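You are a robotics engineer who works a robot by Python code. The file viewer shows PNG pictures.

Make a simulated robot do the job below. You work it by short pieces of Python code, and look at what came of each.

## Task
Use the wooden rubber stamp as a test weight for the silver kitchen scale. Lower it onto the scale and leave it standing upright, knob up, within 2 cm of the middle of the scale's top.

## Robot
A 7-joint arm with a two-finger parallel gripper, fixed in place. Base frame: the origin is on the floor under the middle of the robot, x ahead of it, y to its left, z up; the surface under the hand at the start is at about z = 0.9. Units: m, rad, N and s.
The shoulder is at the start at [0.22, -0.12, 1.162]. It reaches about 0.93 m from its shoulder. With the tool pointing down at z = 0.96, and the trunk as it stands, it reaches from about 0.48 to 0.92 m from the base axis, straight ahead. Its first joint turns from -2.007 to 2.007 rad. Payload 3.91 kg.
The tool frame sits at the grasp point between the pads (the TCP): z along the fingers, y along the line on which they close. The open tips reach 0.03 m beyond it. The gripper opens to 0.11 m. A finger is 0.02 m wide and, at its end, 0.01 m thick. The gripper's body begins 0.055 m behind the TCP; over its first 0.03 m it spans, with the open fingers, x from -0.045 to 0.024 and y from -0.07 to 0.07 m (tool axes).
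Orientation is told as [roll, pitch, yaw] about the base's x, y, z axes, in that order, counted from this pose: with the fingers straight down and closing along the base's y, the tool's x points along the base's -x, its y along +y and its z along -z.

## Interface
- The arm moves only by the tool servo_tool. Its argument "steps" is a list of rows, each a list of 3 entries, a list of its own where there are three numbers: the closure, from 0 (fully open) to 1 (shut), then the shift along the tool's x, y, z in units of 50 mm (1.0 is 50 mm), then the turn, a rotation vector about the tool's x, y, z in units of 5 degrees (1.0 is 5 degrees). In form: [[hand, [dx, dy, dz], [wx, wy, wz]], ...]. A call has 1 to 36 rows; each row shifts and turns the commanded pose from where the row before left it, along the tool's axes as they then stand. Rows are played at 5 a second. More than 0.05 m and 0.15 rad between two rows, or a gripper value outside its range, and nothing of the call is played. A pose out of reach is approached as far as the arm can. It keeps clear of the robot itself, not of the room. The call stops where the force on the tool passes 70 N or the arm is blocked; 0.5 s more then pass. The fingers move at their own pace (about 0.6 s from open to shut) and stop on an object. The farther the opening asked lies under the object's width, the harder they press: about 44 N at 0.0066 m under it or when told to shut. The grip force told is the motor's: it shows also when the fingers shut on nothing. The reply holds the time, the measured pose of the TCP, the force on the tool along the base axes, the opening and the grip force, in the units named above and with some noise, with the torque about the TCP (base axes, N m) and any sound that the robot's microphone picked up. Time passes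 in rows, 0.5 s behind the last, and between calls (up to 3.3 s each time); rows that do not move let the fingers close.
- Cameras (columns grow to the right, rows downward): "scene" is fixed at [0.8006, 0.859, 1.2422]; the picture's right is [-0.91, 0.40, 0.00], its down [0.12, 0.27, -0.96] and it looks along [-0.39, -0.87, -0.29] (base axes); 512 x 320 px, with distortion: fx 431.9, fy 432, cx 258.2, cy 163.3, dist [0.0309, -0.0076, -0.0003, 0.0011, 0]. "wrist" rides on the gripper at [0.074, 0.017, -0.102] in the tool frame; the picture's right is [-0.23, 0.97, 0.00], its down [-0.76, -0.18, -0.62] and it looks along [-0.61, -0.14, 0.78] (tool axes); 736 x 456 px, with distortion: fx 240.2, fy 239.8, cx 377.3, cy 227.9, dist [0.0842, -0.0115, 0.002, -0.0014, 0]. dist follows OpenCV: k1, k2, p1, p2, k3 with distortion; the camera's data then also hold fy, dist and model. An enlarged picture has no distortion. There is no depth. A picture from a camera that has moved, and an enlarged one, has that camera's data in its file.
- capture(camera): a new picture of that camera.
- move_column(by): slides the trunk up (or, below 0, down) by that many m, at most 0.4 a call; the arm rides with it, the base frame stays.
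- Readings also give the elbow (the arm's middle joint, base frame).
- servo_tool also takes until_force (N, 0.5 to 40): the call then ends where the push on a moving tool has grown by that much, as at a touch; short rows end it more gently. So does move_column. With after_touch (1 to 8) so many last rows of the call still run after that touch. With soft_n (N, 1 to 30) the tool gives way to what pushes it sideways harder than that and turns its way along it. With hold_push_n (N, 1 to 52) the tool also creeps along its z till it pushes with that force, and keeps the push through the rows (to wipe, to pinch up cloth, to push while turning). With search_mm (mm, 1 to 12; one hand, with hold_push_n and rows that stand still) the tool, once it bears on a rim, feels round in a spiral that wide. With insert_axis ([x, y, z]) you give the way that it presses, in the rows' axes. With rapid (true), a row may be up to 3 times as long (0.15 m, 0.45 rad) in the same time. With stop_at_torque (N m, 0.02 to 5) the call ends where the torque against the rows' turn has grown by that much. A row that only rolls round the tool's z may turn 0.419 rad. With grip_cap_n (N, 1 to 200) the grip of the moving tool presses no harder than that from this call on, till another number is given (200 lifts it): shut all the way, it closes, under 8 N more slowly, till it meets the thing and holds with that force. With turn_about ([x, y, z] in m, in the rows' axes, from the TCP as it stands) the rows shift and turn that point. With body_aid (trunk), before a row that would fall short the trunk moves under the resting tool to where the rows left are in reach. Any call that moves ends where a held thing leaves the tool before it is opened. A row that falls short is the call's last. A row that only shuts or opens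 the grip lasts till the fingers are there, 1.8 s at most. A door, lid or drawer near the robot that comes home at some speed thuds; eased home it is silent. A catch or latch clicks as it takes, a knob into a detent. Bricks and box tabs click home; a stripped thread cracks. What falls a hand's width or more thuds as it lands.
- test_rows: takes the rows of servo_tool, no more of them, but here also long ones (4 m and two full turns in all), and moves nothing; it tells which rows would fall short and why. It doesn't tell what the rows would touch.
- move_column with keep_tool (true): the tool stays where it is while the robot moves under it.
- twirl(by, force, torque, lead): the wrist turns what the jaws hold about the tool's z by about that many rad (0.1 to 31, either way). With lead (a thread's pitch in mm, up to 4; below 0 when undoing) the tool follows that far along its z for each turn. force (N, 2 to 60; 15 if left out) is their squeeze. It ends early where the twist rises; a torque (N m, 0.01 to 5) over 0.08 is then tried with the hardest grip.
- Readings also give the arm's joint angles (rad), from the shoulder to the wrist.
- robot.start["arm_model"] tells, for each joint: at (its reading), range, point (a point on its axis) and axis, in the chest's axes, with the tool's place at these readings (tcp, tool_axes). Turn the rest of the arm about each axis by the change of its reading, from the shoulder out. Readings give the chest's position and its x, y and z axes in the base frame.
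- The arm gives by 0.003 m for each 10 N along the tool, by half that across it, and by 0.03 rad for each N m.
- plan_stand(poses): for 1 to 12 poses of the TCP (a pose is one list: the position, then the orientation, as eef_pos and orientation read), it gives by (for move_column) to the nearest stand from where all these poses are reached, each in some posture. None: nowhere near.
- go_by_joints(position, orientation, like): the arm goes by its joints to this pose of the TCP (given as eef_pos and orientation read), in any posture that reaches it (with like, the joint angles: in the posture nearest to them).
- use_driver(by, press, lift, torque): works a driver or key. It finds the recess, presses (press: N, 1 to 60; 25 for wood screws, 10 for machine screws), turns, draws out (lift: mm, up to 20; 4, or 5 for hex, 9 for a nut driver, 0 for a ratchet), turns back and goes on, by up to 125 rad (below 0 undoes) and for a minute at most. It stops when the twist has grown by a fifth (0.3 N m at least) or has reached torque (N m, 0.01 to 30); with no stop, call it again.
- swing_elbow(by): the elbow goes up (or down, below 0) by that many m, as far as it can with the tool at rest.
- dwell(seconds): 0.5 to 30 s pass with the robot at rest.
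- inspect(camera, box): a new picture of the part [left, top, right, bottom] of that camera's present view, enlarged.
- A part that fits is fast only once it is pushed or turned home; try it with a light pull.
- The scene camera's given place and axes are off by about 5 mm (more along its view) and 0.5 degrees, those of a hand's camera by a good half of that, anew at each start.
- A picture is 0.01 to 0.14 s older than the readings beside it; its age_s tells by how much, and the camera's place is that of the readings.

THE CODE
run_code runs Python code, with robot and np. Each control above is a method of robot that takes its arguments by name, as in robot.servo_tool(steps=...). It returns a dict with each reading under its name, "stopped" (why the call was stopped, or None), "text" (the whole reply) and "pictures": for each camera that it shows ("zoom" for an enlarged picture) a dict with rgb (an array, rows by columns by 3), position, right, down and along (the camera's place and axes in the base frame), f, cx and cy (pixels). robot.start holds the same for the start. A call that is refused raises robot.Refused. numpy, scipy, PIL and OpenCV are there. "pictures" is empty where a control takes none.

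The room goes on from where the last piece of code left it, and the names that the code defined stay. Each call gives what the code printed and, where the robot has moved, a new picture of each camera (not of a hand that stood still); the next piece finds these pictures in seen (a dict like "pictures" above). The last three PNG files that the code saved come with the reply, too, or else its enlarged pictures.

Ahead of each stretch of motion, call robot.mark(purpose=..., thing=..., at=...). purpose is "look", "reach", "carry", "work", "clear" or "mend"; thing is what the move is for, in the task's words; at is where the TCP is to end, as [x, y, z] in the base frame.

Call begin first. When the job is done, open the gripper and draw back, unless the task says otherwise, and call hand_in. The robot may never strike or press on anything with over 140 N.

Request:
begin()

```text
The code runs in /workdir/runs/start0.
t: 0.0
eef_pos: [0.642, -0.1839, 1.2082]
orientation: [0.0, 0.002, -0.001]
ft_force: [-0.7, 1.0, 0.2]
torque: [0.04, 0.01, 0.01]
finger_gap: 0.1101
grasp_force: 0.0
joint angles: [-0.054, 0.183, -0.234, 1.854, 0.047, 1.11, -0.195]
elbow: [0.3273, -0.1227, 1.5273]
trunk travel left (down, up): [-0.737, 0.253]
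chest position: [0.2212, -0.0005, 1.1614]
chest axes: [[1.0, -0.0002, -0.0009], [0.0002, 1.0, 0.0006], [0.0009, -0.0006, 1.0]]
at 0 s; pictures: scene, wrist
```

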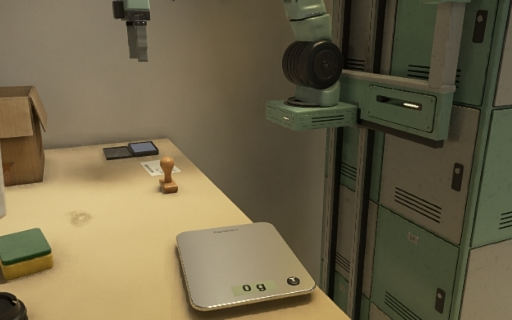

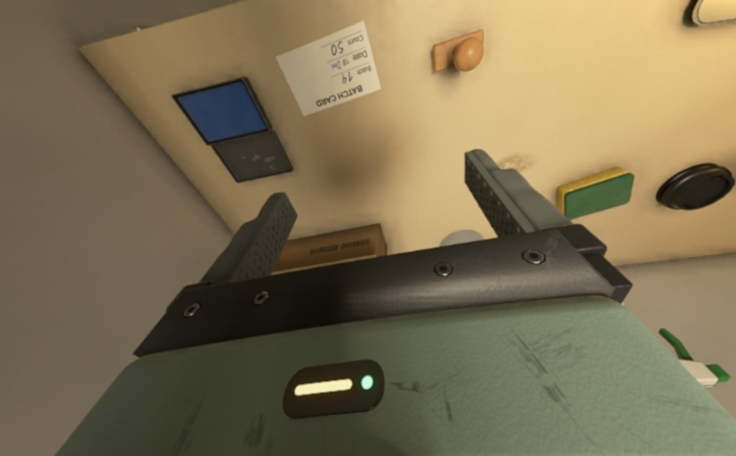

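```python
import cv2, json
from PIL import Image
print(robot.start.keys())
for k,p in robot.start['pictures'].items():
    print(k,{a:b for a,b in p.items() if a!='rgb'})
z1=robot.inspect(camera='scene',box=[138,145,202,205])['pictures']['zoom']
z2=robot.inspect(camera='scene',box=[165,205,325,320])['pictures']['zoom']
z3=robot.inspect(camera='wrist',box=[410,10,510,90])['pictures']['zoom']
for z in (z1,z2,z3): print(z['rgb'].shape,{a:b for a,b in z.items() if a!='rgb'})
```

```text
dict_keys(['stopped', 'text', 't', 'eef_pos', 'orientation', 'ft_force', 'torque', 'finger_gap', 'grasp_force', 'joint angles', 'elbow', 'trunk travel left (down, up)', 'chest position', 'chest axes', 'pictures', 'arm_model'])
scene {'position': array([0.8006, 0.859 , 1.2422]), 'right': array([-0.9146,  0.4045,  0.    ]), 'down': array([ 0.1189,  0.2689, -0.9558]), 'along': array([-0.3866, -0.8741, -0.294 ]), 'f': 431.9, 'cx': 258.2, 'cy': 163.3, 'fy': 432.0, 'dist': array([ 0.0309, -0.0076, -0.0003,  0.0011,  0.    ]), 'model': 'radial', 'age_s': 0.101}
wrist {'position': array([ 0.5686, -0.1669,  1.3118]), 'right': array([2.279e-01, 9.737e-01, 4.000e-04]), 'down': array([ 0.7628, -0.1788,  0.6214]), 'along': array([ 0.6052, -0.1414, -0.7835]), 'f': 240.2, 'cx': 377.3, 'cy': 227.9, 'fy': 239.8, 'dist': array([ 0.0842, -0.0115,  0.002 , -0.0014,  0.    ]), 'model': 'radial', 'age_s': 0.113}
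(320, 512, 3) {'position': array([0.8006, 0.859 , 1.2422]), 'right': array([-0.9146,  0.4045,  0.    ]), 'down': array([ 0.1189,  0.2689, -0.9558]), 'along': array([-0.3866, -0.8741, -0.294 ]), 'f': 2303.5, 'cx': 725.7, 'cy': 97.6, 'age_s': 0.101}
(320, 512, 3) {'position': array([0.8006, 0.859 , 1.2422]), 'right': array([-0.9146,  0.4045,  0.    ]), 'down': array([ 0.1189,  0.2689, -0.9558]), 'along': array([-0.3866, -0.8741, -0.294 ]), 'f': 1206.8, 'cx': 292.8, 'cy': -116.3, 'age_s': 0.101}
(454, 736, 3) {'position': array([ 0.5686, -0.1669,  1.3118]), 'right': array([2.279e-01, 9.737e-01, 4.000e-04]), 'down': array([ 0.7628, -0.1788,  0.6214]), 'along': array([ 0.6052, -0.1414, -0.7835]), 'f': 1462.7, 'cx': -115.5, 'cy': 1263.3, 'age_s': 0.113}
at 0 s; pictures: 002_zoom.png, 003_zoom.png, 004_zoom.png
```

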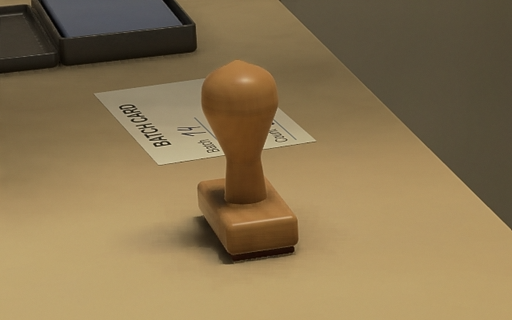

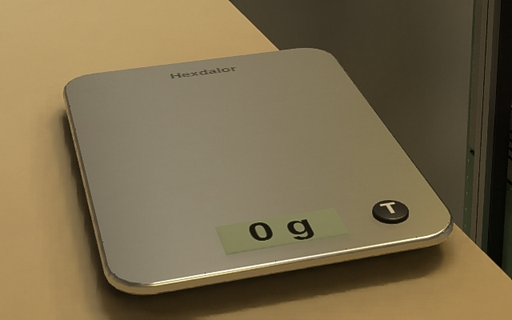

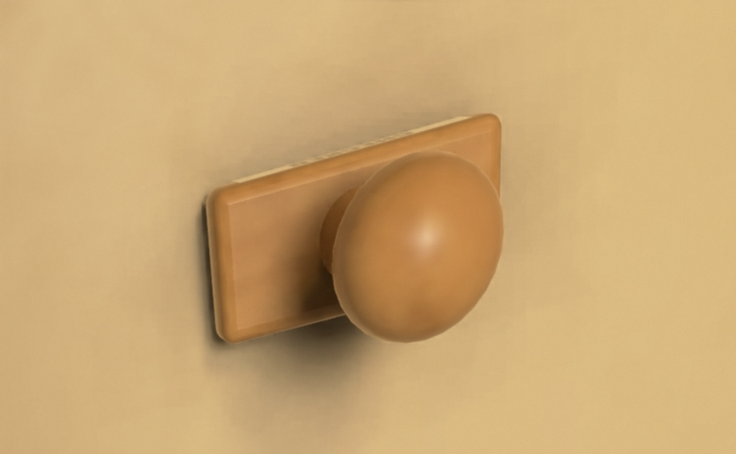

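```python
def ray(p,u,v):
    if 'dist' in p:
        K=np.array([[p['f'],0,p['cx']],[0,p.get('fy',p['f']),p['cy']],[0,0,1]])
        x,y=cv2.undistortPoints(np.array([[[u,v]]],float),K,np.array(p['dist'])).ravel()
    else:
        x,y=(u-p['cx'])/p['f'],(v-p['cy'])/p['f']
    d=x*p['right']+y*p['down']+p['along']
    return np.array(p['position']),d/np.linalg.norm(d)
def onz(p,u,v,z):
    o,d=ray(p,u,v); return o+d*(z-o[2])/d[2]
def tri(*rs):
    A=np.zeros((3,3));b=np.zeros(3)
    for o,d in rs:
        M=np.eye(3)-np.outer(d,d);A+=M;b+=M@o
    x=np.linalg.solve(A,b)
    return x,[round(float(np.linalg.norm(np.cross(x-o,d))),4) for o,d in rs]
def proj(p,X):
    v=np.array(X)-p['position'];c=np.array([v@p['right'],v@p['down'],v@p['along']])
    if 'dist' in p:
        K=np.array([[p['f'],0,p['cx']],[0,p.get('fy',p['f']),p['cy']],[0,0,1]])
        return cv2.projectPoints(c[None],np.zeros(3),np.zeros(3),K,np.array(p['dist']))[0].ravel()
    return np.array([p['cx']+p['f']*c[0]/c[2],p['cy']+p['f']*c[1]/c[2]])
np.set_printoptions(precision=4,suppress=True)
S0=robot.start['pictures']['scene'];W0=robot.start['pictures']['wrist']
print('knob',tri(ray(z1,240,98),ray(z3,418,246)))
print('card', tri(ray(z1,94,93),ray(W0,304,116)), tri(ray(z1,159,164),ray(W0,381,89)),tri(ray(z1,316,141),ray(W0,364,21)))
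print('base near corners',onz(z1,234,263,.9),onz(z1,294,253,.9))
for z in (.9,.91,.92):
    print(z,[onz(z3,*q,z) for q in [(207,192),(500,110),(222,345)]])
    print('  scale',[onz(z2,*q,z) for q in [(60,78),(325,46),(462,231),(112,288)]])
print('table edge', [onz(S0,*q,.9) for q in [(168,139),(252,221),(350,319)]], [onz(W0,*q,.9) for q in [(79,47),(240,1)]])
z4=robot.inspect(camera='wrist',box=[656,0,736,50])['pictures']['zoom']
z5=robot.inspect(camera='scene',box=[0,60,256,220])['pictures']['zoom']
```

```text
knob (array([ 0.6139, -0.0683,  0.9579]), [0.0006, 0.0006])
card (array([ 0.6411, -0.3022,  0.8983]), [0.0007, 0.0007]) (array([ 0.6321, -0.1758,  0.8979]), [0.0009, 0.0009]) (array([ 0.5565, -0.181 ,  0.8974]), [0.0009, 0.0009])
base near corners [ 0.6281 -0.0291  0.9   ] [ 0.6028 -0.0304  0.9   ]
0.9 [array([ 0.6008, -0.099 ,  0.9   ]), array([ 0.6008, -0.0345,  0.9   ]), array([ 0.6314, -0.0983,  0.9   ])]
  scale [array([0.6547, 0.1646, 0.9   ]), array([0.4807, 0.1891, 0.9   ]), array([0.5116, 0.414 , 0.9   ]), array([0.6837, 0.3884, 0.9   ])]
0.91 [array([ 0.6   , -0.1006,  0.91  ]), array([ 0.6   , -0.0377,  0.91  ]), array([ 0.6298, -0.1   ,  0.91  ])]
  scale [array([0.6589, 0.1849, 0.91  ]), array([0.49  , 0.2087, 0.91  ]), array([0.52 , 0.427, 0.91 ]), array([0.6872, 0.4022, 0.91  ])]
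0.92 [array([ 0.5992, -0.1023,  0.92  ]), array([ 0.5993, -0.041 ,  0.92  ]), array([ 0.6283, -0.1016,  0.92  ])]
  scale [array([0.6632, 0.2052, 0.92  ]), array([0.4994, 0.2283, 0.92  ]), array([0.5285, 0.44  , 0.92  ]), array([0.6906, 0.4159, 0.92  ])]
table edge [array([ 0.5124, -0.5275,  0.9   ]), array([0.5104, 0.174 , 0.9   ]), array([0.5119, 0.4869, 0.9   ])] [array([ 0.5108, -0.5439,  0.9   ]), array([ 0.5102, -0.3215,  0.9   ])]
at 0 s; pictures: 005_zoom.png, 006_zoom.png
```

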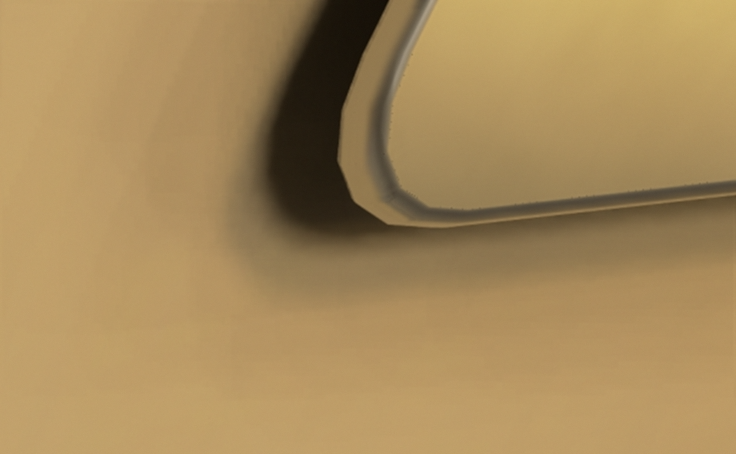

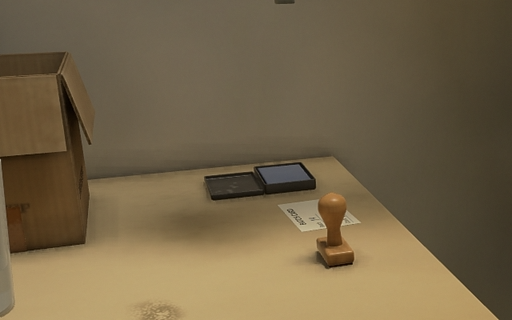

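```python
from scipy.spatial.transform import Rotation as Rot
R0=np.diag([-1.,1,-1])
def toolR(o): return Rot.from_euler('xyz',o).as_matrix()@R0
def mj(n):
    s=np.linspace(0,1,n+1); return (1-np.cos(np.pi*s))/2
def rows_path(st,pts,hand,ori=(0,0,0)):
    # pts: list of base-frame points, one per row
    p=np.array(st['eef_pos'],float);R=toolR(st['orientation']);n=len(pts)
    w=Rot.from_matrix(R.T@toolR(ori)).as_rotvec()/n if ori is not None else np.zeros(3)
    h=np.broadcast_to(hand,(n,));out=[]
    for q,hh in zip(pts,h):
        out.append([float(hh),(R.T@(q-p)/0.05).tolist(),(w/np.radians(5)).tolist()])
        p=np.array(q);R=R@Rot.from_rotvec(w).as_matrix()
    return out
def line(st,goal,n):
    p=np.array(st['eef_pos']);return [p+(np.array(goal)-p)*s for s in mj(n)[1:]]
def show(r): print({k:r[k] for k in ('stopped','t','eef_pos','orientation','ft_force','torque','finger_gap','grasp_force')})
goal=[0.614,-0.068,1.03]
rows=rows_path(robot.start,line(robot.start,goal,9),np.linspace(0.04,0.35,9))
print(robot.test_rows(steps=rows)['text'])
print(robot.plan_stand(poses=[[0.614,-0.068,0.96,0,0,0],[0.595,0.32,0.98,0,0,0],[0.595,0.32,1.06,0,0,0]])['text'])
robot.mark(purpose='reach',thing='wooden rubber stamp',at=[0.614,-0.068,0.962])
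st=robot.servo_tool(steps=rows);print(st['text'])
```

```text
every row is in reach
by: 0.0
t: 3.0
eef_pos: [0.6151, -0.07, 1.0304]
orientation: [-0.004, -0.005, -0.002]
ft_force: [0.3, -0.4, 1.2]
torque: [0.0, 0.02, -0.01]
finger_gap: 0.072
grasp_force: 0.0
joint angles: [-0.243, 0.396, -0.129, 2.178, 0.086, 0.569, 0.056]
elbow: [0.3979, -0.083, 1.4987]
joints allow a turn about the tool's z of: [4.014, -4.189]
trunk travel left (down, up): [-0.737, 0.253]
chest position: [0.2212, -0.0003, 1.1614]
chest axes: [[1.0, 0.0, -0.0009], [0.0, 1.0, 0.0004], [0.0009, -0.0004, 1.0]]
at 3 s; pictures: scene, wrist
```

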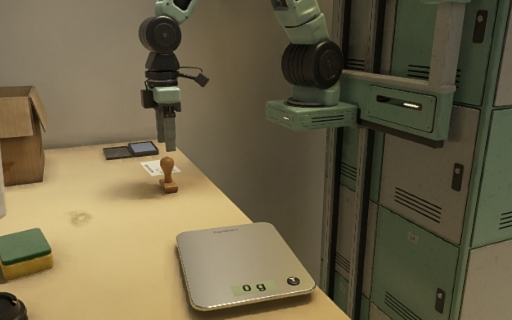

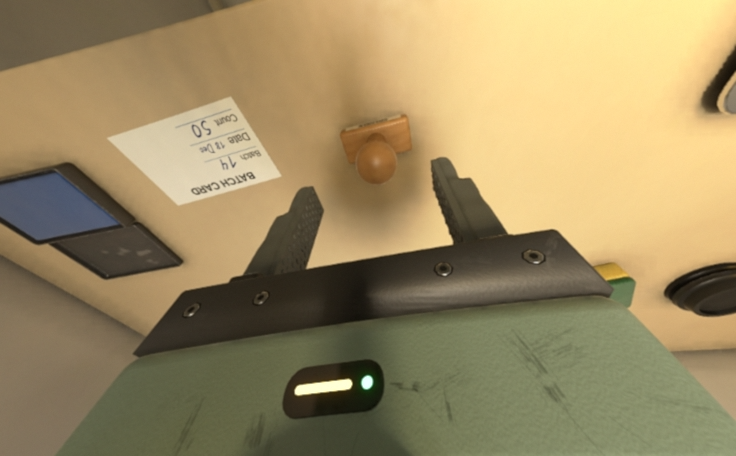

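```python
W1=seen['wrist']
a1=robot.inspect(camera='wrist',box=[290,100,470,212])['pictures']['zoom']
a2=robot.inspect(camera='scene',box=[110,120,230,200])['pictures']['zoom']
a3=robot.inspect(camera='wrist',box=[636,55,736,125])['pictures']['zoom']
print(proj(a1,[0.6139,-0.0683,0.9579]),proj(a2,[0.6139,-0.0683,0.9579]))
R=toolR(st['orientation']);p=np.array(st['eef_pos'])
for s in (-1,1):
    q=p+R@np.array([0,s*0.036,0.03]);print(q,proj(a1,q),proj(a2,q))
```

```text
[352.796  247.0477] [242.728  173.3298]
[ 0.6152 -0.1061  1.0005] [119.9373 417.7295] [221.2899  84.3232]
[ 0.6153 -0.0341  1.0003] [578.8094 323.8938] [249.2006 115.0758]
at 3 s; pictures: 011_zoom.png, 012_zoom.png, 013_zoom.png
```

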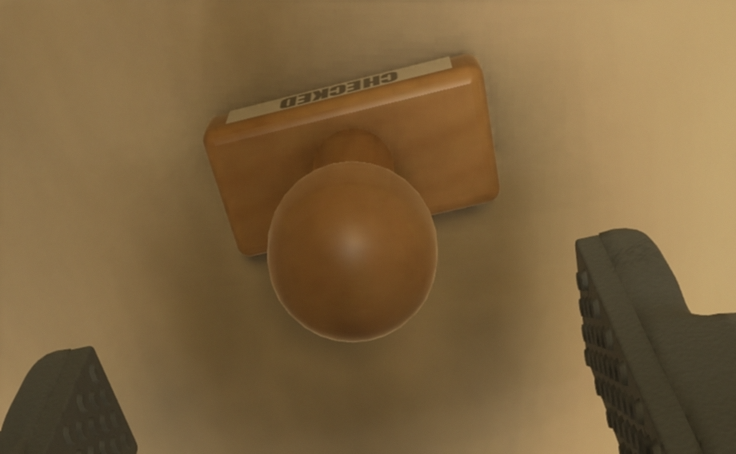

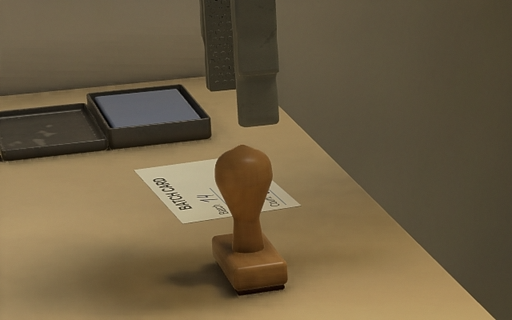

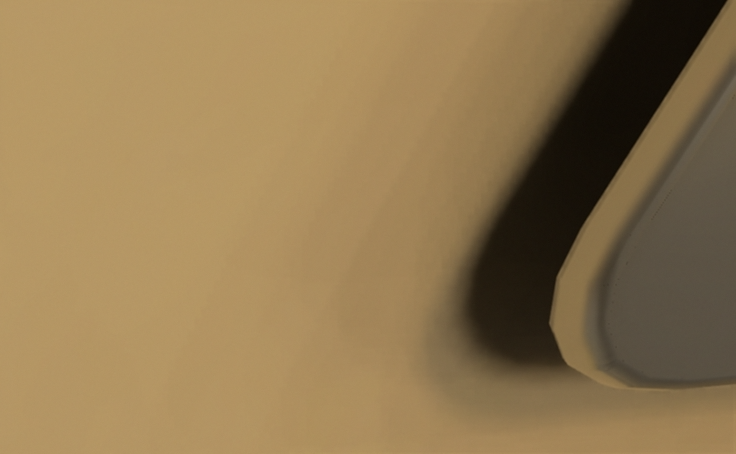

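```python
for s,uv in ((-1,(93,347)),(1,(578,240))):
    q=p+R@np.array([0.01,s*0.036,0.03]);print(q,proj(a1,q),onz(a1,*uv,q[2])-q)
q=p+R@np.array([-0.01,-0.036,0.03]);print(q,proj(a1,q),onz(a1,137,445,q[2])-q)
print('knob',tri(ray(z1,240,98),ray(z3,418,246),ray(a1,352,251)), tri(ray(z3,418,246),ray(a1,352,251)))
print('card',tri(ray(W1,178,205),ray(W0,304,116)),tri(ray(W1,282,177),ray(W0,381,89)),tri(ray(W1,231,97),ray(W0,364,21)))
print('scale corner',tri(ray(a3,612,362),ray(z4,397,192)),tri(ray(a3,612,362),ray(z4,397,192),ray(z2,72,82)))
for z in (.915,.92,.925,.93):
    print(z,onz(a3,612,362,z),onz(z4,397,192,z),onz(z2,72,82,z))
```

```text
[ 0.6052 -0.1061  1.0005] [ 95.4784 363.3134] [-0.0027  0.0007  0.    ]
[ 0.6053 -0.0341  1.0002] [572.3466 261.5109] [-0.003   0.0011  0.    ]
[ 0.6252 -0.1061  1.0006] [142.5774 468.0992] [-0.0045  0.0008  0.    ]
knob (array([ 0.6141, -0.0684,  0.9581]), [0.0008, 0.0004, 0.0004]) (array([ 0.6145, -0.0686,  0.9583]), [0.0, 0.0])
card (array([ 0.6418, -0.3029,  0.8968]), [0.0002, 0.0002]) (array([ 0.6333, -0.1759,  0.8979]), [0.0003, 0.0003]) (array([ 0.5573, -0.1812,  0.8979]), [0.0001, 0.0001])
scale corner (array([0.6589, 0.201 , 0.9131]), [0.0001, 0.0001]) (array([0.6574, 0.2002, 0.9139]), [0.0011, 0.0012, 0.0023])
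0.915 [0.6578 0.1986 0.915 ] [0.6584 0.1992 0.915 ] [0.6557 0.2033 0.915 ]
0.92 [0.6552 0.1929 0.92  ] [0.6573 0.1946 0.92  ] [0.6579 0.2133 0.92  ]
0.925 [0.6525 0.1872 0.925 ] [0.6561 0.19   0.925 ] [0.6601 0.2233 0.925 ]
0.93 [0.6498 0.1815 0.93  ] [0.655  0.1854 0.93  ] [0.6624 0.2333 0.93  ]
at 3 s; pictures: none, as the robot has not moved
```

```python
goal=[0.617,-0.069,0.968]
robot.mark(purpose='reach',thing='wooden rubber stamp',at=goal)
rows=rows_path(st,line(st,goal,5),[0.35,0.38,0.42,0.46,0.5])+[[1.0,[0,0,0],[0,0,0]]]
st=robot.servo_tool(steps=rows,grip_cap_n=25);print(st['text'])
grasp=st
b1=robot.inspect(camera='wrist',box=[280,130,480,270])['pictures']['zoom']
b2=robot.inspect(camera='scene',box=[110,120,230,200])['pictures']['zoom']
```

```text
t: 6.8
eef_pos: [0.6136, -0.0652, 0.9676]
orientation: [0.006, 0.009, 0.002]
ft_force: [0.4, -0.3, 0.7]
torque: [-0.01, 0.0, -0.01]
finger_gap: 0.0001
grasp_force: 8.3
joint angles: [-0.204, 0.545, -0.086, 2.192, 0.124, 0.417, 0.016]
elbow: [0.4459, -0.077, 1.4658]
joints allow a turn about the tool's z of: [4.014, -4.189]
trunk travel left (down, up): [-0.737, 0.253]
chest position: [0.2213, -0.0003, 1.1614]
chest axes: [[1.0, 0.0, -0.001], [0.0, 1.0, 0.0004], [0.001, -0.0004, 1.0]]
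at 7 s; pictures: scene, wrist, 015_zoom.png, 016_zoom.png
```

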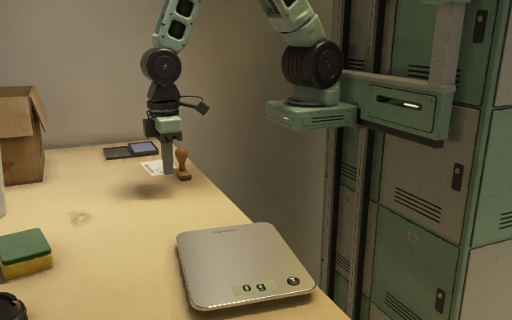

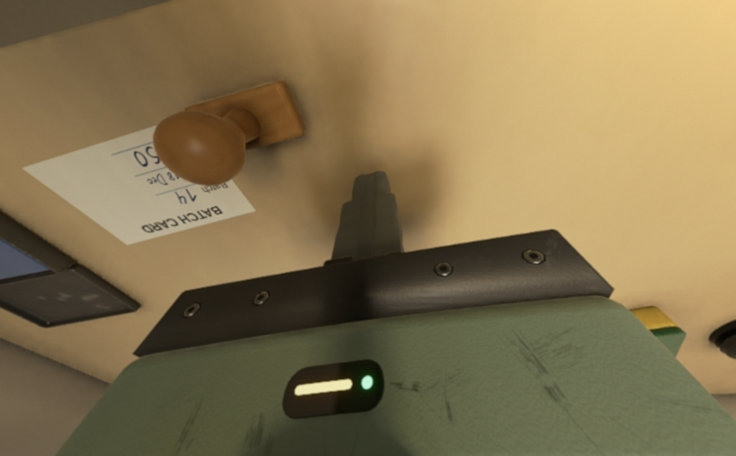

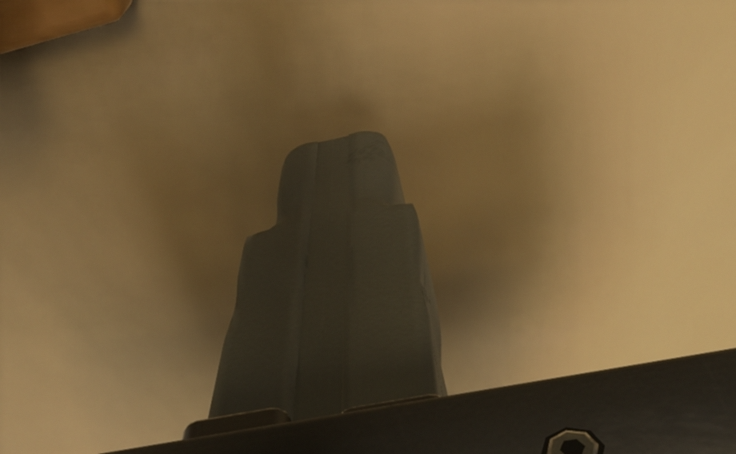

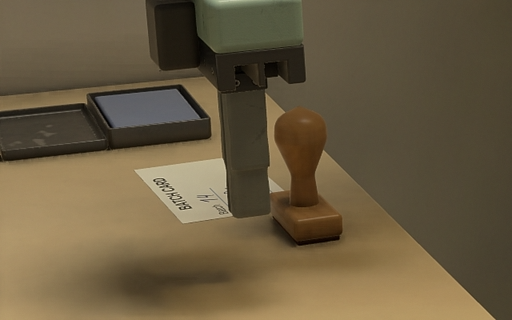

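```python
W2=seen['wrist']
c1=robot.inspect(camera='wrist',box=[130,65,330,200])['pictures']['zoom']
c2=robot.inspect(camera='scene',box=[150,135,214,195])['pictures']['zoom']
r=robot.capture(camera='wrist');print(r['text'])
Image.fromarray(r['pictures']['wrist']['rgb']).save('w_now.png')
Image.fromarray(c1['rgb']).save('c1.png');Image.fromarray(c2['rgb']).save('c2.png')
```

```text
taken
at 7 s; pictures: w_now.png, c1.png, c2.png
```

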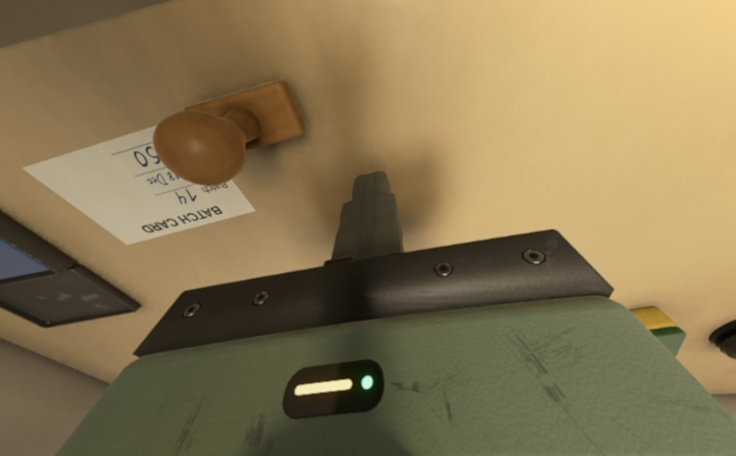

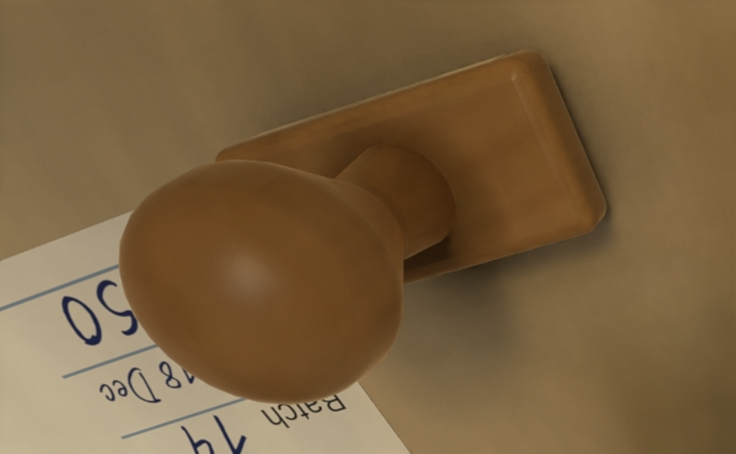

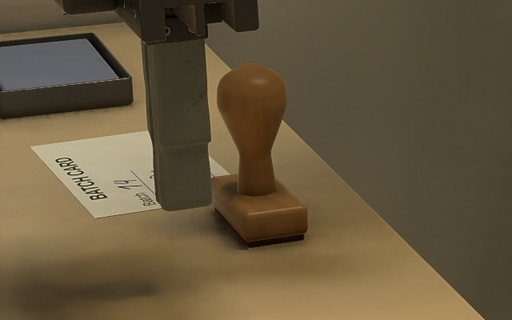

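```python
# cone fit to knob outline
def cone(p,pts):
    D=np.array([ray(p,*q)[1] for q in pts]);a=np.linalg.lstsq(D,np.ones(len(D)),rcond=None)[0]
    n=np.linalg.norm(a);return (np.array(p['position']),a/n),np.arccos(1/n)
rk,al=cone(c1,[(120,255),(135,205),(180,170),(240,160),(140,320),(200,375),(300,403),(360,380)])
k,e=tri(rk,ray(c2,251,99));print('knob',k,e,'dia',2*np.sin(al)*np.linalg.norm(k-rk[0]))
print('knob at z .958',rk[0]+rk[1]*(0.958-rk[0][2])/rk[1][2])
print('neck foot',tri(ray(c1,400,197),ray(c2,256,190)))
print('base',[onz(c1,*q,.915) for q in [(213,153),(540,45),(612,225)]])
print('base before',[onz(a1,*q,.915) for q in [(202,130),(484,62),(500,200),(242,258)]])
```

```text
knob [ 0.5646 -0.1348  0.9578] [0.0001, 0.0001] dia 0.03189529339726393
knob at z .958 [ 0.5645 -0.1346  0.958 ]
neck foot (array([ 0.5645, -0.1354,  0.9143]), [0.0, 0.0])
base [array([ 0.5504, -0.1627,  0.915 ]), array([ 0.5483, -0.1   ,  0.915 ]), array([ 0.5776, -0.0999,  0.915 ])]
base before [array([ 0.599 , -0.0981,  0.915 ]), array([ 0.5992, -0.0374,  0.915 ]), array([ 0.6286, -0.0383,  0.915 ]), array([ 0.6286, -0.0985,  0.915 ])]
at 7 s; pictures: none, as the robot has not moved
```

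```python
def apply(cmd,rows):
    p=np.array(cmd['eef_pos'],float);R=toolR(cmd['orientation'])
    for h,d,w in rows:
        p=p+R@np.array(d)*0.05;R=R@Rot.from_rotvec(np.array(w)*np.radians(5)).as_matrix()
    return {'eef_pos':p,'orientation':Rot.from_matrix(R@R0.T).as_euler('xyz')}
cmd=apply({'eef_pos':[0.614,-0.068,1.03],'orientation':[0,0,0]},rows);print(cmd)
def bez(P,ss):
    P=np.array(P,float)
    return [(1-s)**3*P[0]+3*s*(1-s)**2*P[1]+3*s*s*(1-s)*P[2]+s**3*P[3] for s in ss]
goal=[0.567,-0.1355,0.968]
pts=bez([cmd['eef_pos'],[0.616,-0.115,0.968],[0.618,-0.1355,0.968],goal],mj(12)[1:])
print(np.array(pts))
rows=rows_path(cmd,pts,0.25)
t=robot.test_rows(steps=rows)['text'];print(t)
if 'every row' in t:
    robot.mark(purpose='mend',thing='wooden rubber stamp',at=goal)
    st=robot.servo_tool(steps=rows);cmd=apply(cmd,rows);print(st['text'])
    d1=robot.inspect(camera='wrist',box=[260,130,500,280])['pictures']['zoom']
    d2=robot.inspect(camera='scene',box=[150,135,214,195])['pictures']['zoom']
```

```text
{'eef_pos': array([ 0.6156, -0.0667,  0.9676]), 'orientation': array([0.004, 0.005, 0.002])}
[[ 0.6156 -0.0692  0.9676]
 [ 0.6157 -0.0761  0.9677]
 [ 0.6157 -0.0862  0.9677]
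 [ 0.6153 -0.0978  0.9678]
 [ 0.6139 -0.1093  0.9679]
 [ 0.6106 -0.1192  0.9679]
 [ 0.6046 -0.1267  0.968 ]
 [ 0.5962 -0.1315  0.968 ]
 [ 0.5862 -0.1342  0.968 ]
 [ 0.5766 -0.1352  0.968 ]
 [ 0.5696 -0.1355  0.968 ]
 [ 0.567  -0.1355  0.968 ]]
every row is in reach
t: 9.5
eef_pos: [0.5668, -0.136, 0.9685]
orientation: [0.006, 0.004, 0.002]
ft_force: [0.2, 0.6, 0.1]
torque: [0.03, 0.01, -0.01]
finger_gap: 0.0822
grasp_force: 0.0
joint angles: [-0.01, 0.473, -0.065, 2.361, 0.106, 0.314, -0.15]
elbow: [0.4286, -0.1198, 1.4823]
joints allow a turn about the tool's z of: [4.189, -4.189]
trunk travel left (down, up): [-0.737, 0.253]
chest position: [0.2212, -0.0004, 1.1614]
chest axes: [[1.0, 0.0, -0.0009], [0.0, 1.0, 0.0005], [0.0009, -0.0005, 1.0]]
at 10 s; pictures: scene, wrist, 023_zoom.png, 024_zoom.png
```

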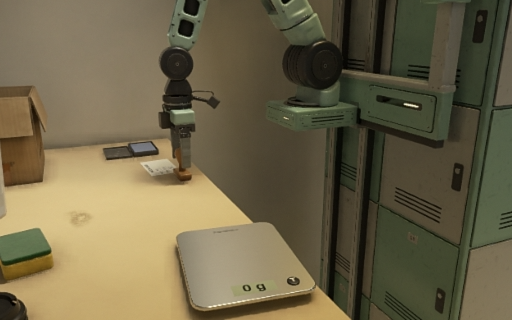

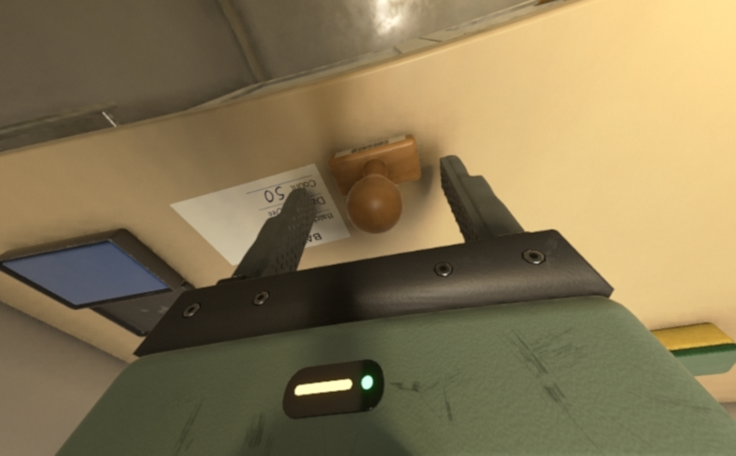

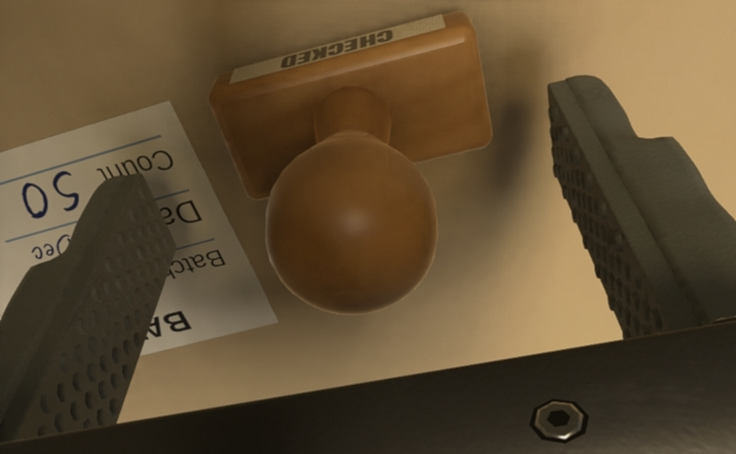

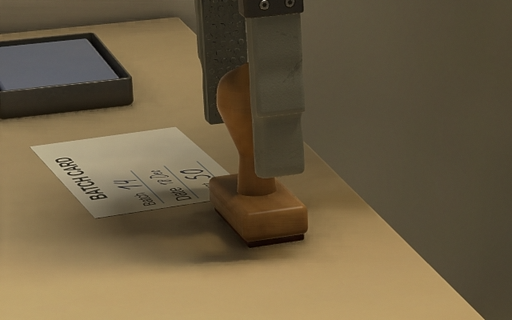

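```python
robot.mark(purpose='reach',thing='wooden rubber stamp',at=goal)
st=robot.servo_tool(steps=[[1.0,[0,0,0],[0,0,0]]],grip_cap_n=25);print(st['text'])
grasp=st
e1=robot.inspect(camera='wrist',box=[260,130,500,280])['pictures']['zoom']
e2=robot.inspect(camera='scene',box=[150,135,214,195])['pictures']['zoom']
```

```text
t: 12.4
eef_pos: [0.5671, -0.1362, 0.9687]
orientation: [0.003, -0.001, 0.002]
ft_force: [1.3, 0.1, -0.5]
mean force: [-0.1, -0.12, -0.02]
torque: [0.01, -0.01, -0.02]
finger_gap: 0.0299
grasp_force: 26.2
joint angles: [-0.01, 0.469, -0.065, 2.365, 0.106, 0.307, -0.15]
elbow: [0.4249, -0.1205, 1.4869]
joints allow a turn about the tool's z of: [4.189, -4.189]
trunk travel left (down, up): [-0.737, 0.253]
chest position: [0.2213, -0.0004, 1.1614]
chest axes: [[1.0, 0.0, -0.0009], [0.0, 1.0, 0.0005], [0.0009, -0.0005, 1.0]]
at 12 s; pictures: scene, wrist, 027_zoom.png, 028_zoom.png
```

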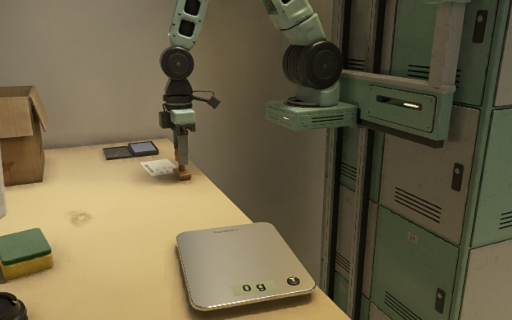

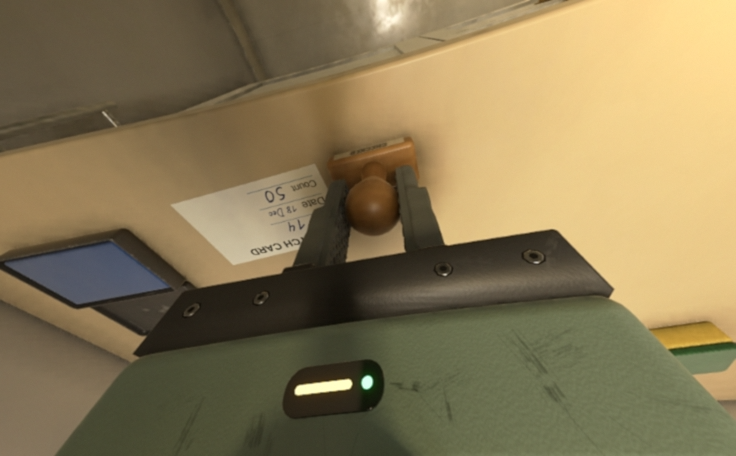

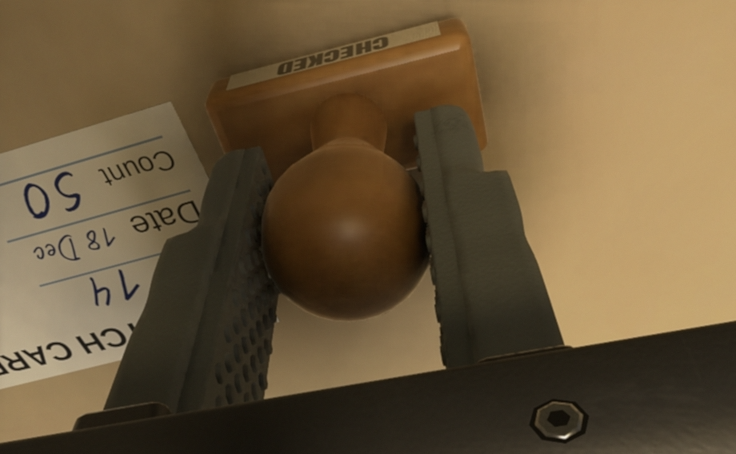

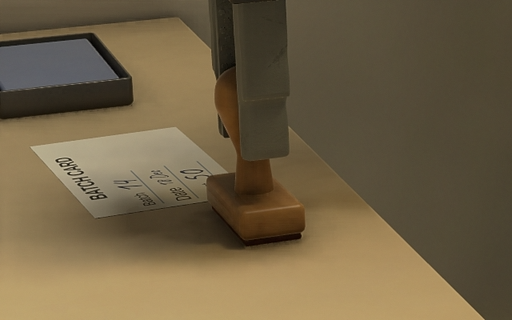

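```python
goal=[0.594,0.312,1.012]
p0=cmd['eef_pos']
pts=bez([p0,p0+np.array([0,0,0.12]),[0.594,0.28,1.09],goal],mj(19)[1:])
print(np.array(pts), np.linalg.norm(np.diff(pts,axis=0),axis=1).max())
rows=rows_path(cmd,pts,1.0)
t=robot.test_rows(steps=rows)['text'];print(t)
if 'every row' in t:
    robot.mark(purpose='carry',thing='wooden rubber stamp',at=[0.594,0.312,0.985])
    st=robot.servo_tool(steps=rows);cmd=apply(cmd,rows);print(st['text'])
    f1=robot.inspect(camera='wrist',box=[260,130,500,280])['pictures']['zoom']
    f2=robot.inspect(camera='scene',box=[150,180,330,320])['pictures']['zoom']
    f3=robot.inspect(camera='wrist',box=[170,0,590,260])['pictures']['zoom']
```

```text
[[ 0.567  -0.1354  0.9704]
 [ 0.5671 -0.1346  0.9775]
 [ 0.5673 -0.1311  0.9884]
 [ 0.5678 -0.1226  1.0021]
 [ 0.5689 -0.1064  1.017 ]
 [ 0.5705 -0.0808  1.0318]
 [ 0.5728 -0.0453  1.045 ]
 [ 0.5756 -0.001   1.0555]
 [ 0.5788  0.0497  1.0623]
 [ 0.5822  0.103   1.0652]
 [ 0.5854  0.1549  1.0641]
 [ 0.5882  0.2017  1.0595]
 [ 0.5905  0.2405  1.0522]
 [ 0.5921  0.2699  1.0433]
 [ 0.5932  0.29    1.034 ]
 [ 0.5937  0.3022  1.0252]
 [ 0.5939  0.3086  1.0182]
 [ 0.594   0.3113  1.0136]
 [ 0.594   0.312   1.012 ]] 0.05351744467427275
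every row is in reach
Traceback (most recent call last):
  File "code11", line 10, in <module>
    st=robot.servo_tool(steps=rows);cmd=apply(cmd,rows);print(st['text'])
Refused: row 9 steps farther than a row can; nothing moved
at 12 s; pictures: scene, wrist
```

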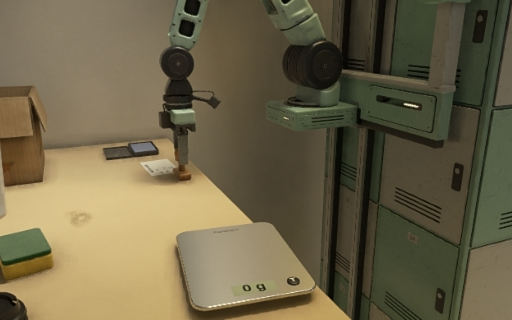

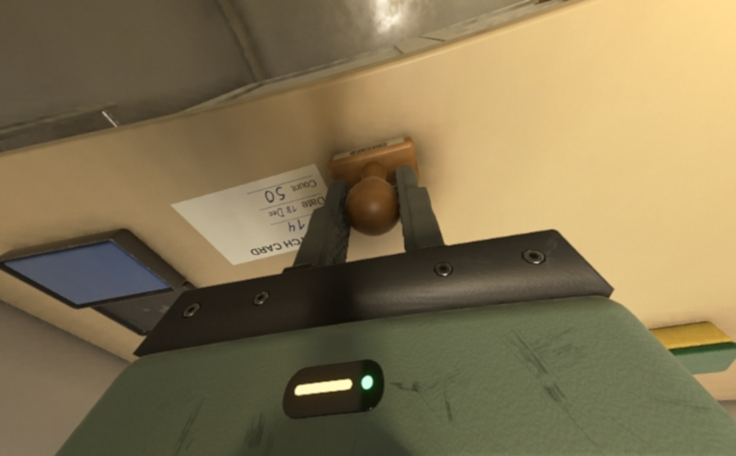

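```python
pts=bez([p0,p0+np.array([0,0,0.12]),[0.594,0.28,1.09],goal],mj(22)[1:])
rows=rows_path(cmd,pts,1.0)
robot.mark(purpose='carry',thing='wooden rubber stamp',at=[0.594,0.312,0.985])
st=robot.servo_tool(steps=rows);cmd=apply(cmd,rows);print(st['text'])
f1=robot.inspect(camera='wrist',box=[260,130,500,280])['pictures']['zoom']
f2=robot.inspect(camera='scene',box=[150,180,330,320])['pictures']['zoom']
f3=robot.inspect(camera='wrist',box=[170,0,590,260])['pictures']['zoom']
```

```text
t: 17.2
eef_pos: [0.5925, 0.3122, 1.0119]
orientation: [0.001, 0.001, 0.002]
ft_force: [0.0, -0.3, -2.0]
torque: [0.0, -0.01, -0.01]
finger_gap: 0.0299
grasp_force: 25.9
joint angles: [-0.878, 0.761, -0.024, 1.531, 0.023, 0.85, 0.843]
elbow: [0.4071, 0.102, 1.4137]
joints allow a turn about the tool's z of: [2.793, -4.538]
trunk travel left (down, up): [-0.737, 0.253]
chest position: [0.2207, 0.0009, 1.1622]
chest axes: [[1.0, 0.0, -0.0009], [0.0, 1.0, -0.0002], [0.0009, 0.0002, 1.0]]
at 17 s; pictures: scene, wrist, 034_zoom.png, 035_zoom.png, 036_zoom.png
```

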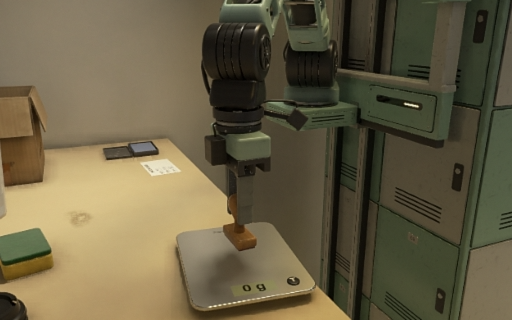

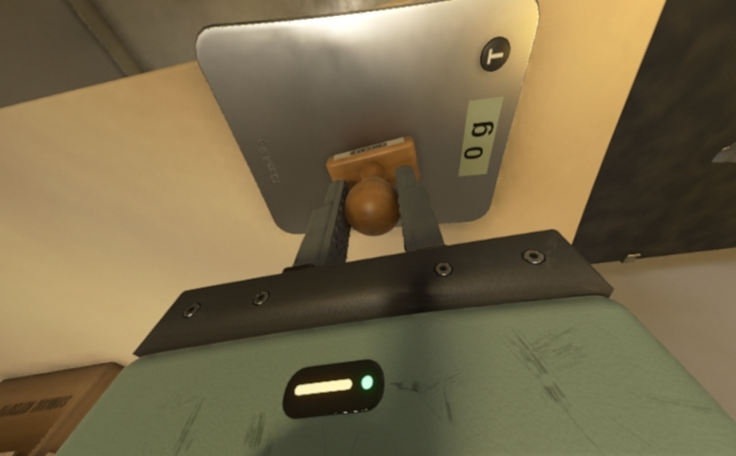

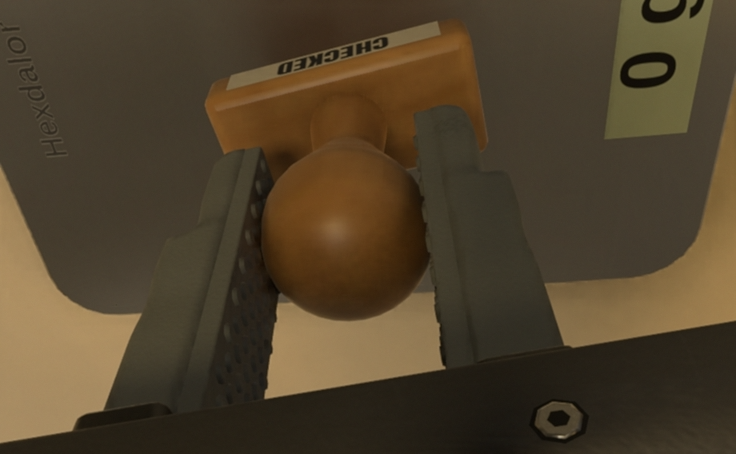

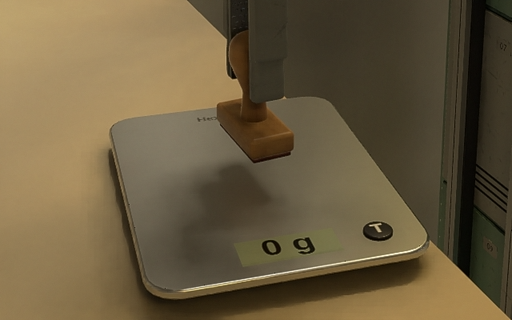

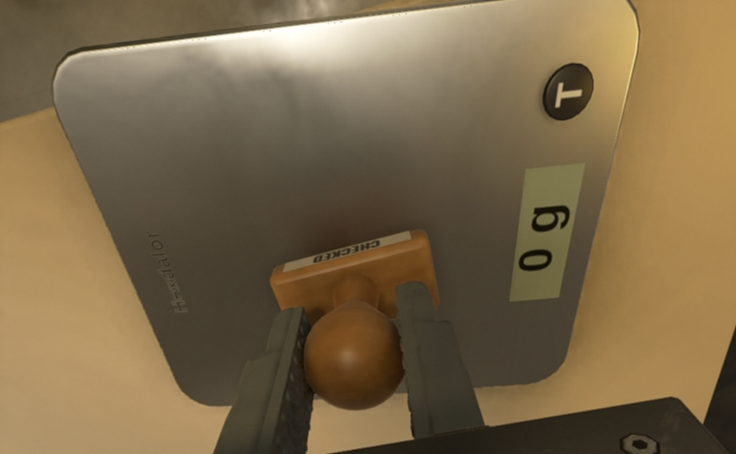

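```python
for a,b in [((510,302),(217,226)),((559,298),(224,255)),((585,163),(350,232)),((525,169),(335,206))]:
    print(tri(ray(f3,*a),ray(z2,*b)))
zs=0.914
edges={'ymin':[(60,122),(172,375)],'xmin':[(90,52),(470,4)],'ymax':[(633,70),(568,350)],'xmax':[(215,406),(520,385)]}
L={k:[onz(f3,*q,zs)[:2] for q in v] for k,v in edges.items()}
def inter(a,b):
    t=np.linalg.solve(np.array([a[1]-a[0],b[0]-b[1]]).T,b[0]-a[0]);return a[0]+t[0]*(a[1]-a[0])
C=np.array([inter(L[a],L[b]) for a,b in [('xmin','ymin'),('xmin','ymax'),('xmax','ymax'),('xmax','ymin')]])
print(C,'centre',C.mean(0),np.linalg.norm(C-np.roll(C,1,0),axis=1))
print('neck foot',tri(ray(f1,349,128),ray(f2,254,116)))
print('knob',onz(f1,346,233,0.958+st['eef_pos'][2]-grasp['eef_pos'][2]))
```

```text
(array([0.6304, 0.38  , 0.9146]), [0.0018, 0.0018])
(array([0.6349, 0.4035, 0.9139]), [0.0009, 0.0009])
(array([0.5743, 0.4113, 0.9146]), [0.0014, 0.0014])
(array([0.5709, 0.3875, 0.9143]), [0.0016, 0.0016])
[[0.4946 0.2126]
 [0.5237 0.4289]
 [0.6902 0.4063]
 [0.6592 0.1895]] centre [0.5919 0.3093] [0.1662 0.2182 0.168  0.219 ]
neck foot (array([0.5903, 0.3113, 0.9575]), [0.0009, 0.0009])
knob [0.5913 0.3107 1.0012]
at 17 s; pictures: none, as the robot has not moved
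```

```python
p0=cmd['eef_pos'];goal=np.array([0.595,0.3103,0.9805])
dz=np.cumsum([0.005,0.005,0.005,0.004,0.003,0.002]+[0.00125]*6)
pts=[np.array([*(p0[:2]+(goal[:2]-p0[:2])*min(1,d/0.015)),p0[2]-d]) for d in dz]
rows=rows_path(cmd,pts,1.0)
robot.mark(purpose='carry',thing='wooden rubber stamp',at=[0.594,0.310,0.985])
st=robot.servo_tool(steps=rows,until_force=2.5);print(st['text'])
g1=robot.inspect(camera='wrist',box=[260,80,520,260])['pictures']['zoom']
g2=robot.inspect(camera='scene',box=[190,215,310,305])['pictures']['zoom']
```

```text
t: 19.7
eef_pos: [0.5933, 0.3117, 0.9858]
orientation: [0.001, 0.001, 0.002]
ft_force: [0.1, -0.2, 0.3]
torque: [0.01, 0.01, 0.0]
finger_gap: 0.0299
grasp_force: 26.1
joint angles: [-0.874, 0.803, -0.024, 1.539, 0.023, 0.801, 0.84]
elbow: [0.4177, 0.11, 1.4011]
joints allow a turn about the tool's z of: [2.793, -4.538]
trunk travel left (down, up): [-0.738, 0.252]
chest position: [0.2207, 0.0009, 1.1621]
chest axes: [[1.0, 0.0, -0.0009], [0.0, 1.0, -0.0002], [0.0009, 0.0002, 1.0]]
stopped in row 10: the force on the tool changed by as much as was asked; the commanded pose now lies on the row's line, as far along as the tool got
at 20 s; pictures: scene, wrist, 039_zoom.png, 040_zoom.png
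```

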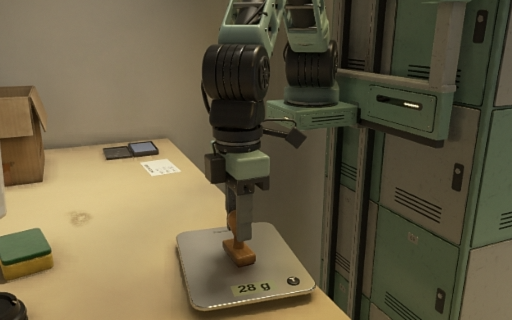

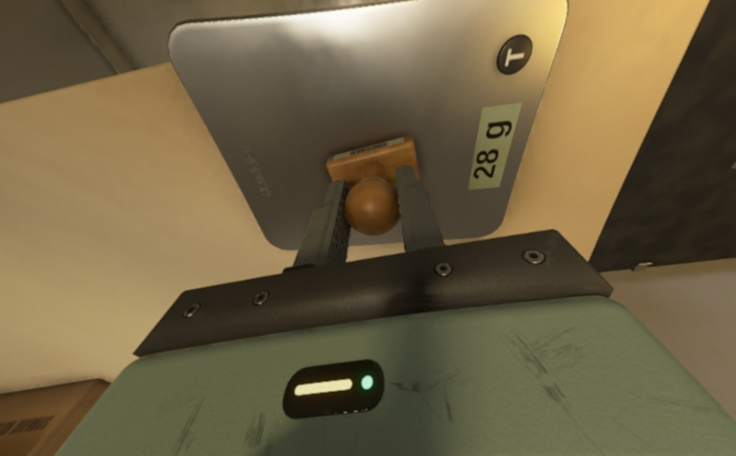

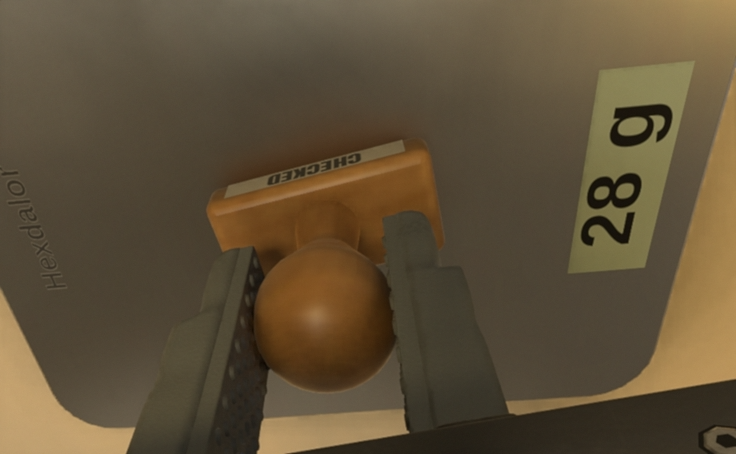

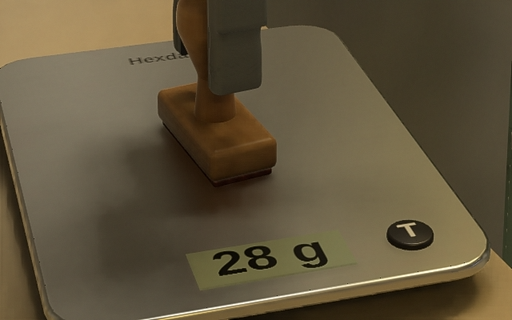

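```python
goal=np.array(st['eef_pos'])+[0,0,0.14]
robot.mark(purpose='clear',thing='wooden rubber stamp',at=goal.tolist())
rows=[[0.35,[0,0,0],[0,0,0]]]+rows_path(st,line(st,goal,7),[0.25,0.15,0.05,0,0,0,0],ori=None)
st=robot.servo_tool(steps=rows);print(st['text'])
h1=robot.inspect(camera='wrist',box=[240,10,520,190])['pictures']['zoom']
h2=robot.inspect(camera='scene',box=[150,190,330,320])['pictures']['zoom']
```

```text
t: 22.4
eef_pos: [0.5952, 0.3111, 1.1259]
orientation: [0.0, 0.003, 0.001]
ft_force: [0.3, -0.2, -0.6]
torque: [0.02, -0.01, 0.01]
finger_gap: 0.1101
grasp_force: 0.1
joint angles: [-0.871, 0.616, -0.024, 1.428, 0.017, 1.1, 0.841]
elbow: [0.3835, 0.0712, 1.4523]
joints allow a turn about the tool's z of: [2.443, -4.538]
trunk travel left (down, up): [-0.738, 0.252]
chest position: [0.2206, 0.0008, 1.1622]
chest axes: [[1.0, 0.0, -0.0009], [0.0, 1.0, -0.0001], [0.0009, 0.0001, 1.0]]
at 22 s; pictures: scene, wrist, 043_zoom.png, 044_zoom.png
```

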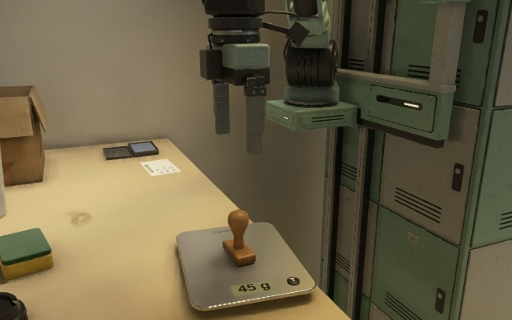

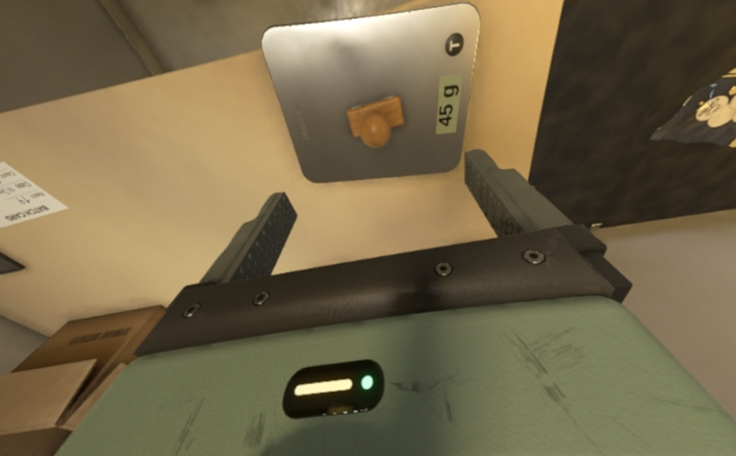

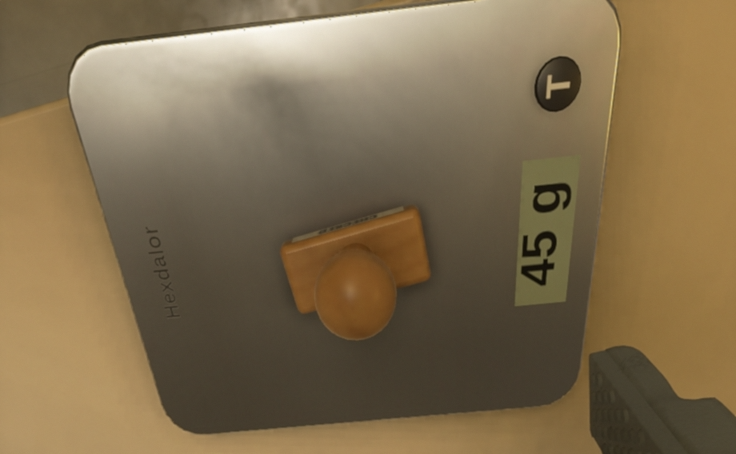

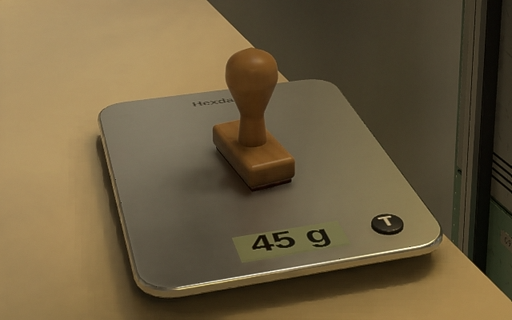

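```python
edges={'ymin':[(74,115),(163,405)],'xmin':[(105,45),(430,4)],'ymax':[(617,60),(581,370)],'xmax':[(205,433),(545,405)]}
L={k:[onz(h1,*q,zs)[:2] for q in v] for k,v in edges.items()}
C=np.array([inter(L[a],L[b]) for a,b in [('xmin','ymin'),('xmin','ymax'),('xmax','ymax'),('xmax','ymin')]])
k,e=tri(ray(h1,356,296),ray(h2,251,73))
b=np.mean([onz(h1,*q,zs+0.016) for q in [(279,247),(419,207),(432,280),(299,315)]],axis=0)
print(C.mean(0),k,e,b,np.linalg.norm(k[:2]-C.mean(0)),np.linalg.norm(b[:2]-C.mean(0)))
```

```text
[0.5926 0.3101] [0.5923 0.3111 0.9757] [0.0014, 0.0014] [0.5933 0.3104 0.93  ] 0.0010948980267110947 0.00074670320510006
at 22 s; pictures: none, as the robot has not moved
```

Request:
hand_in()

```text
Handed in.
```

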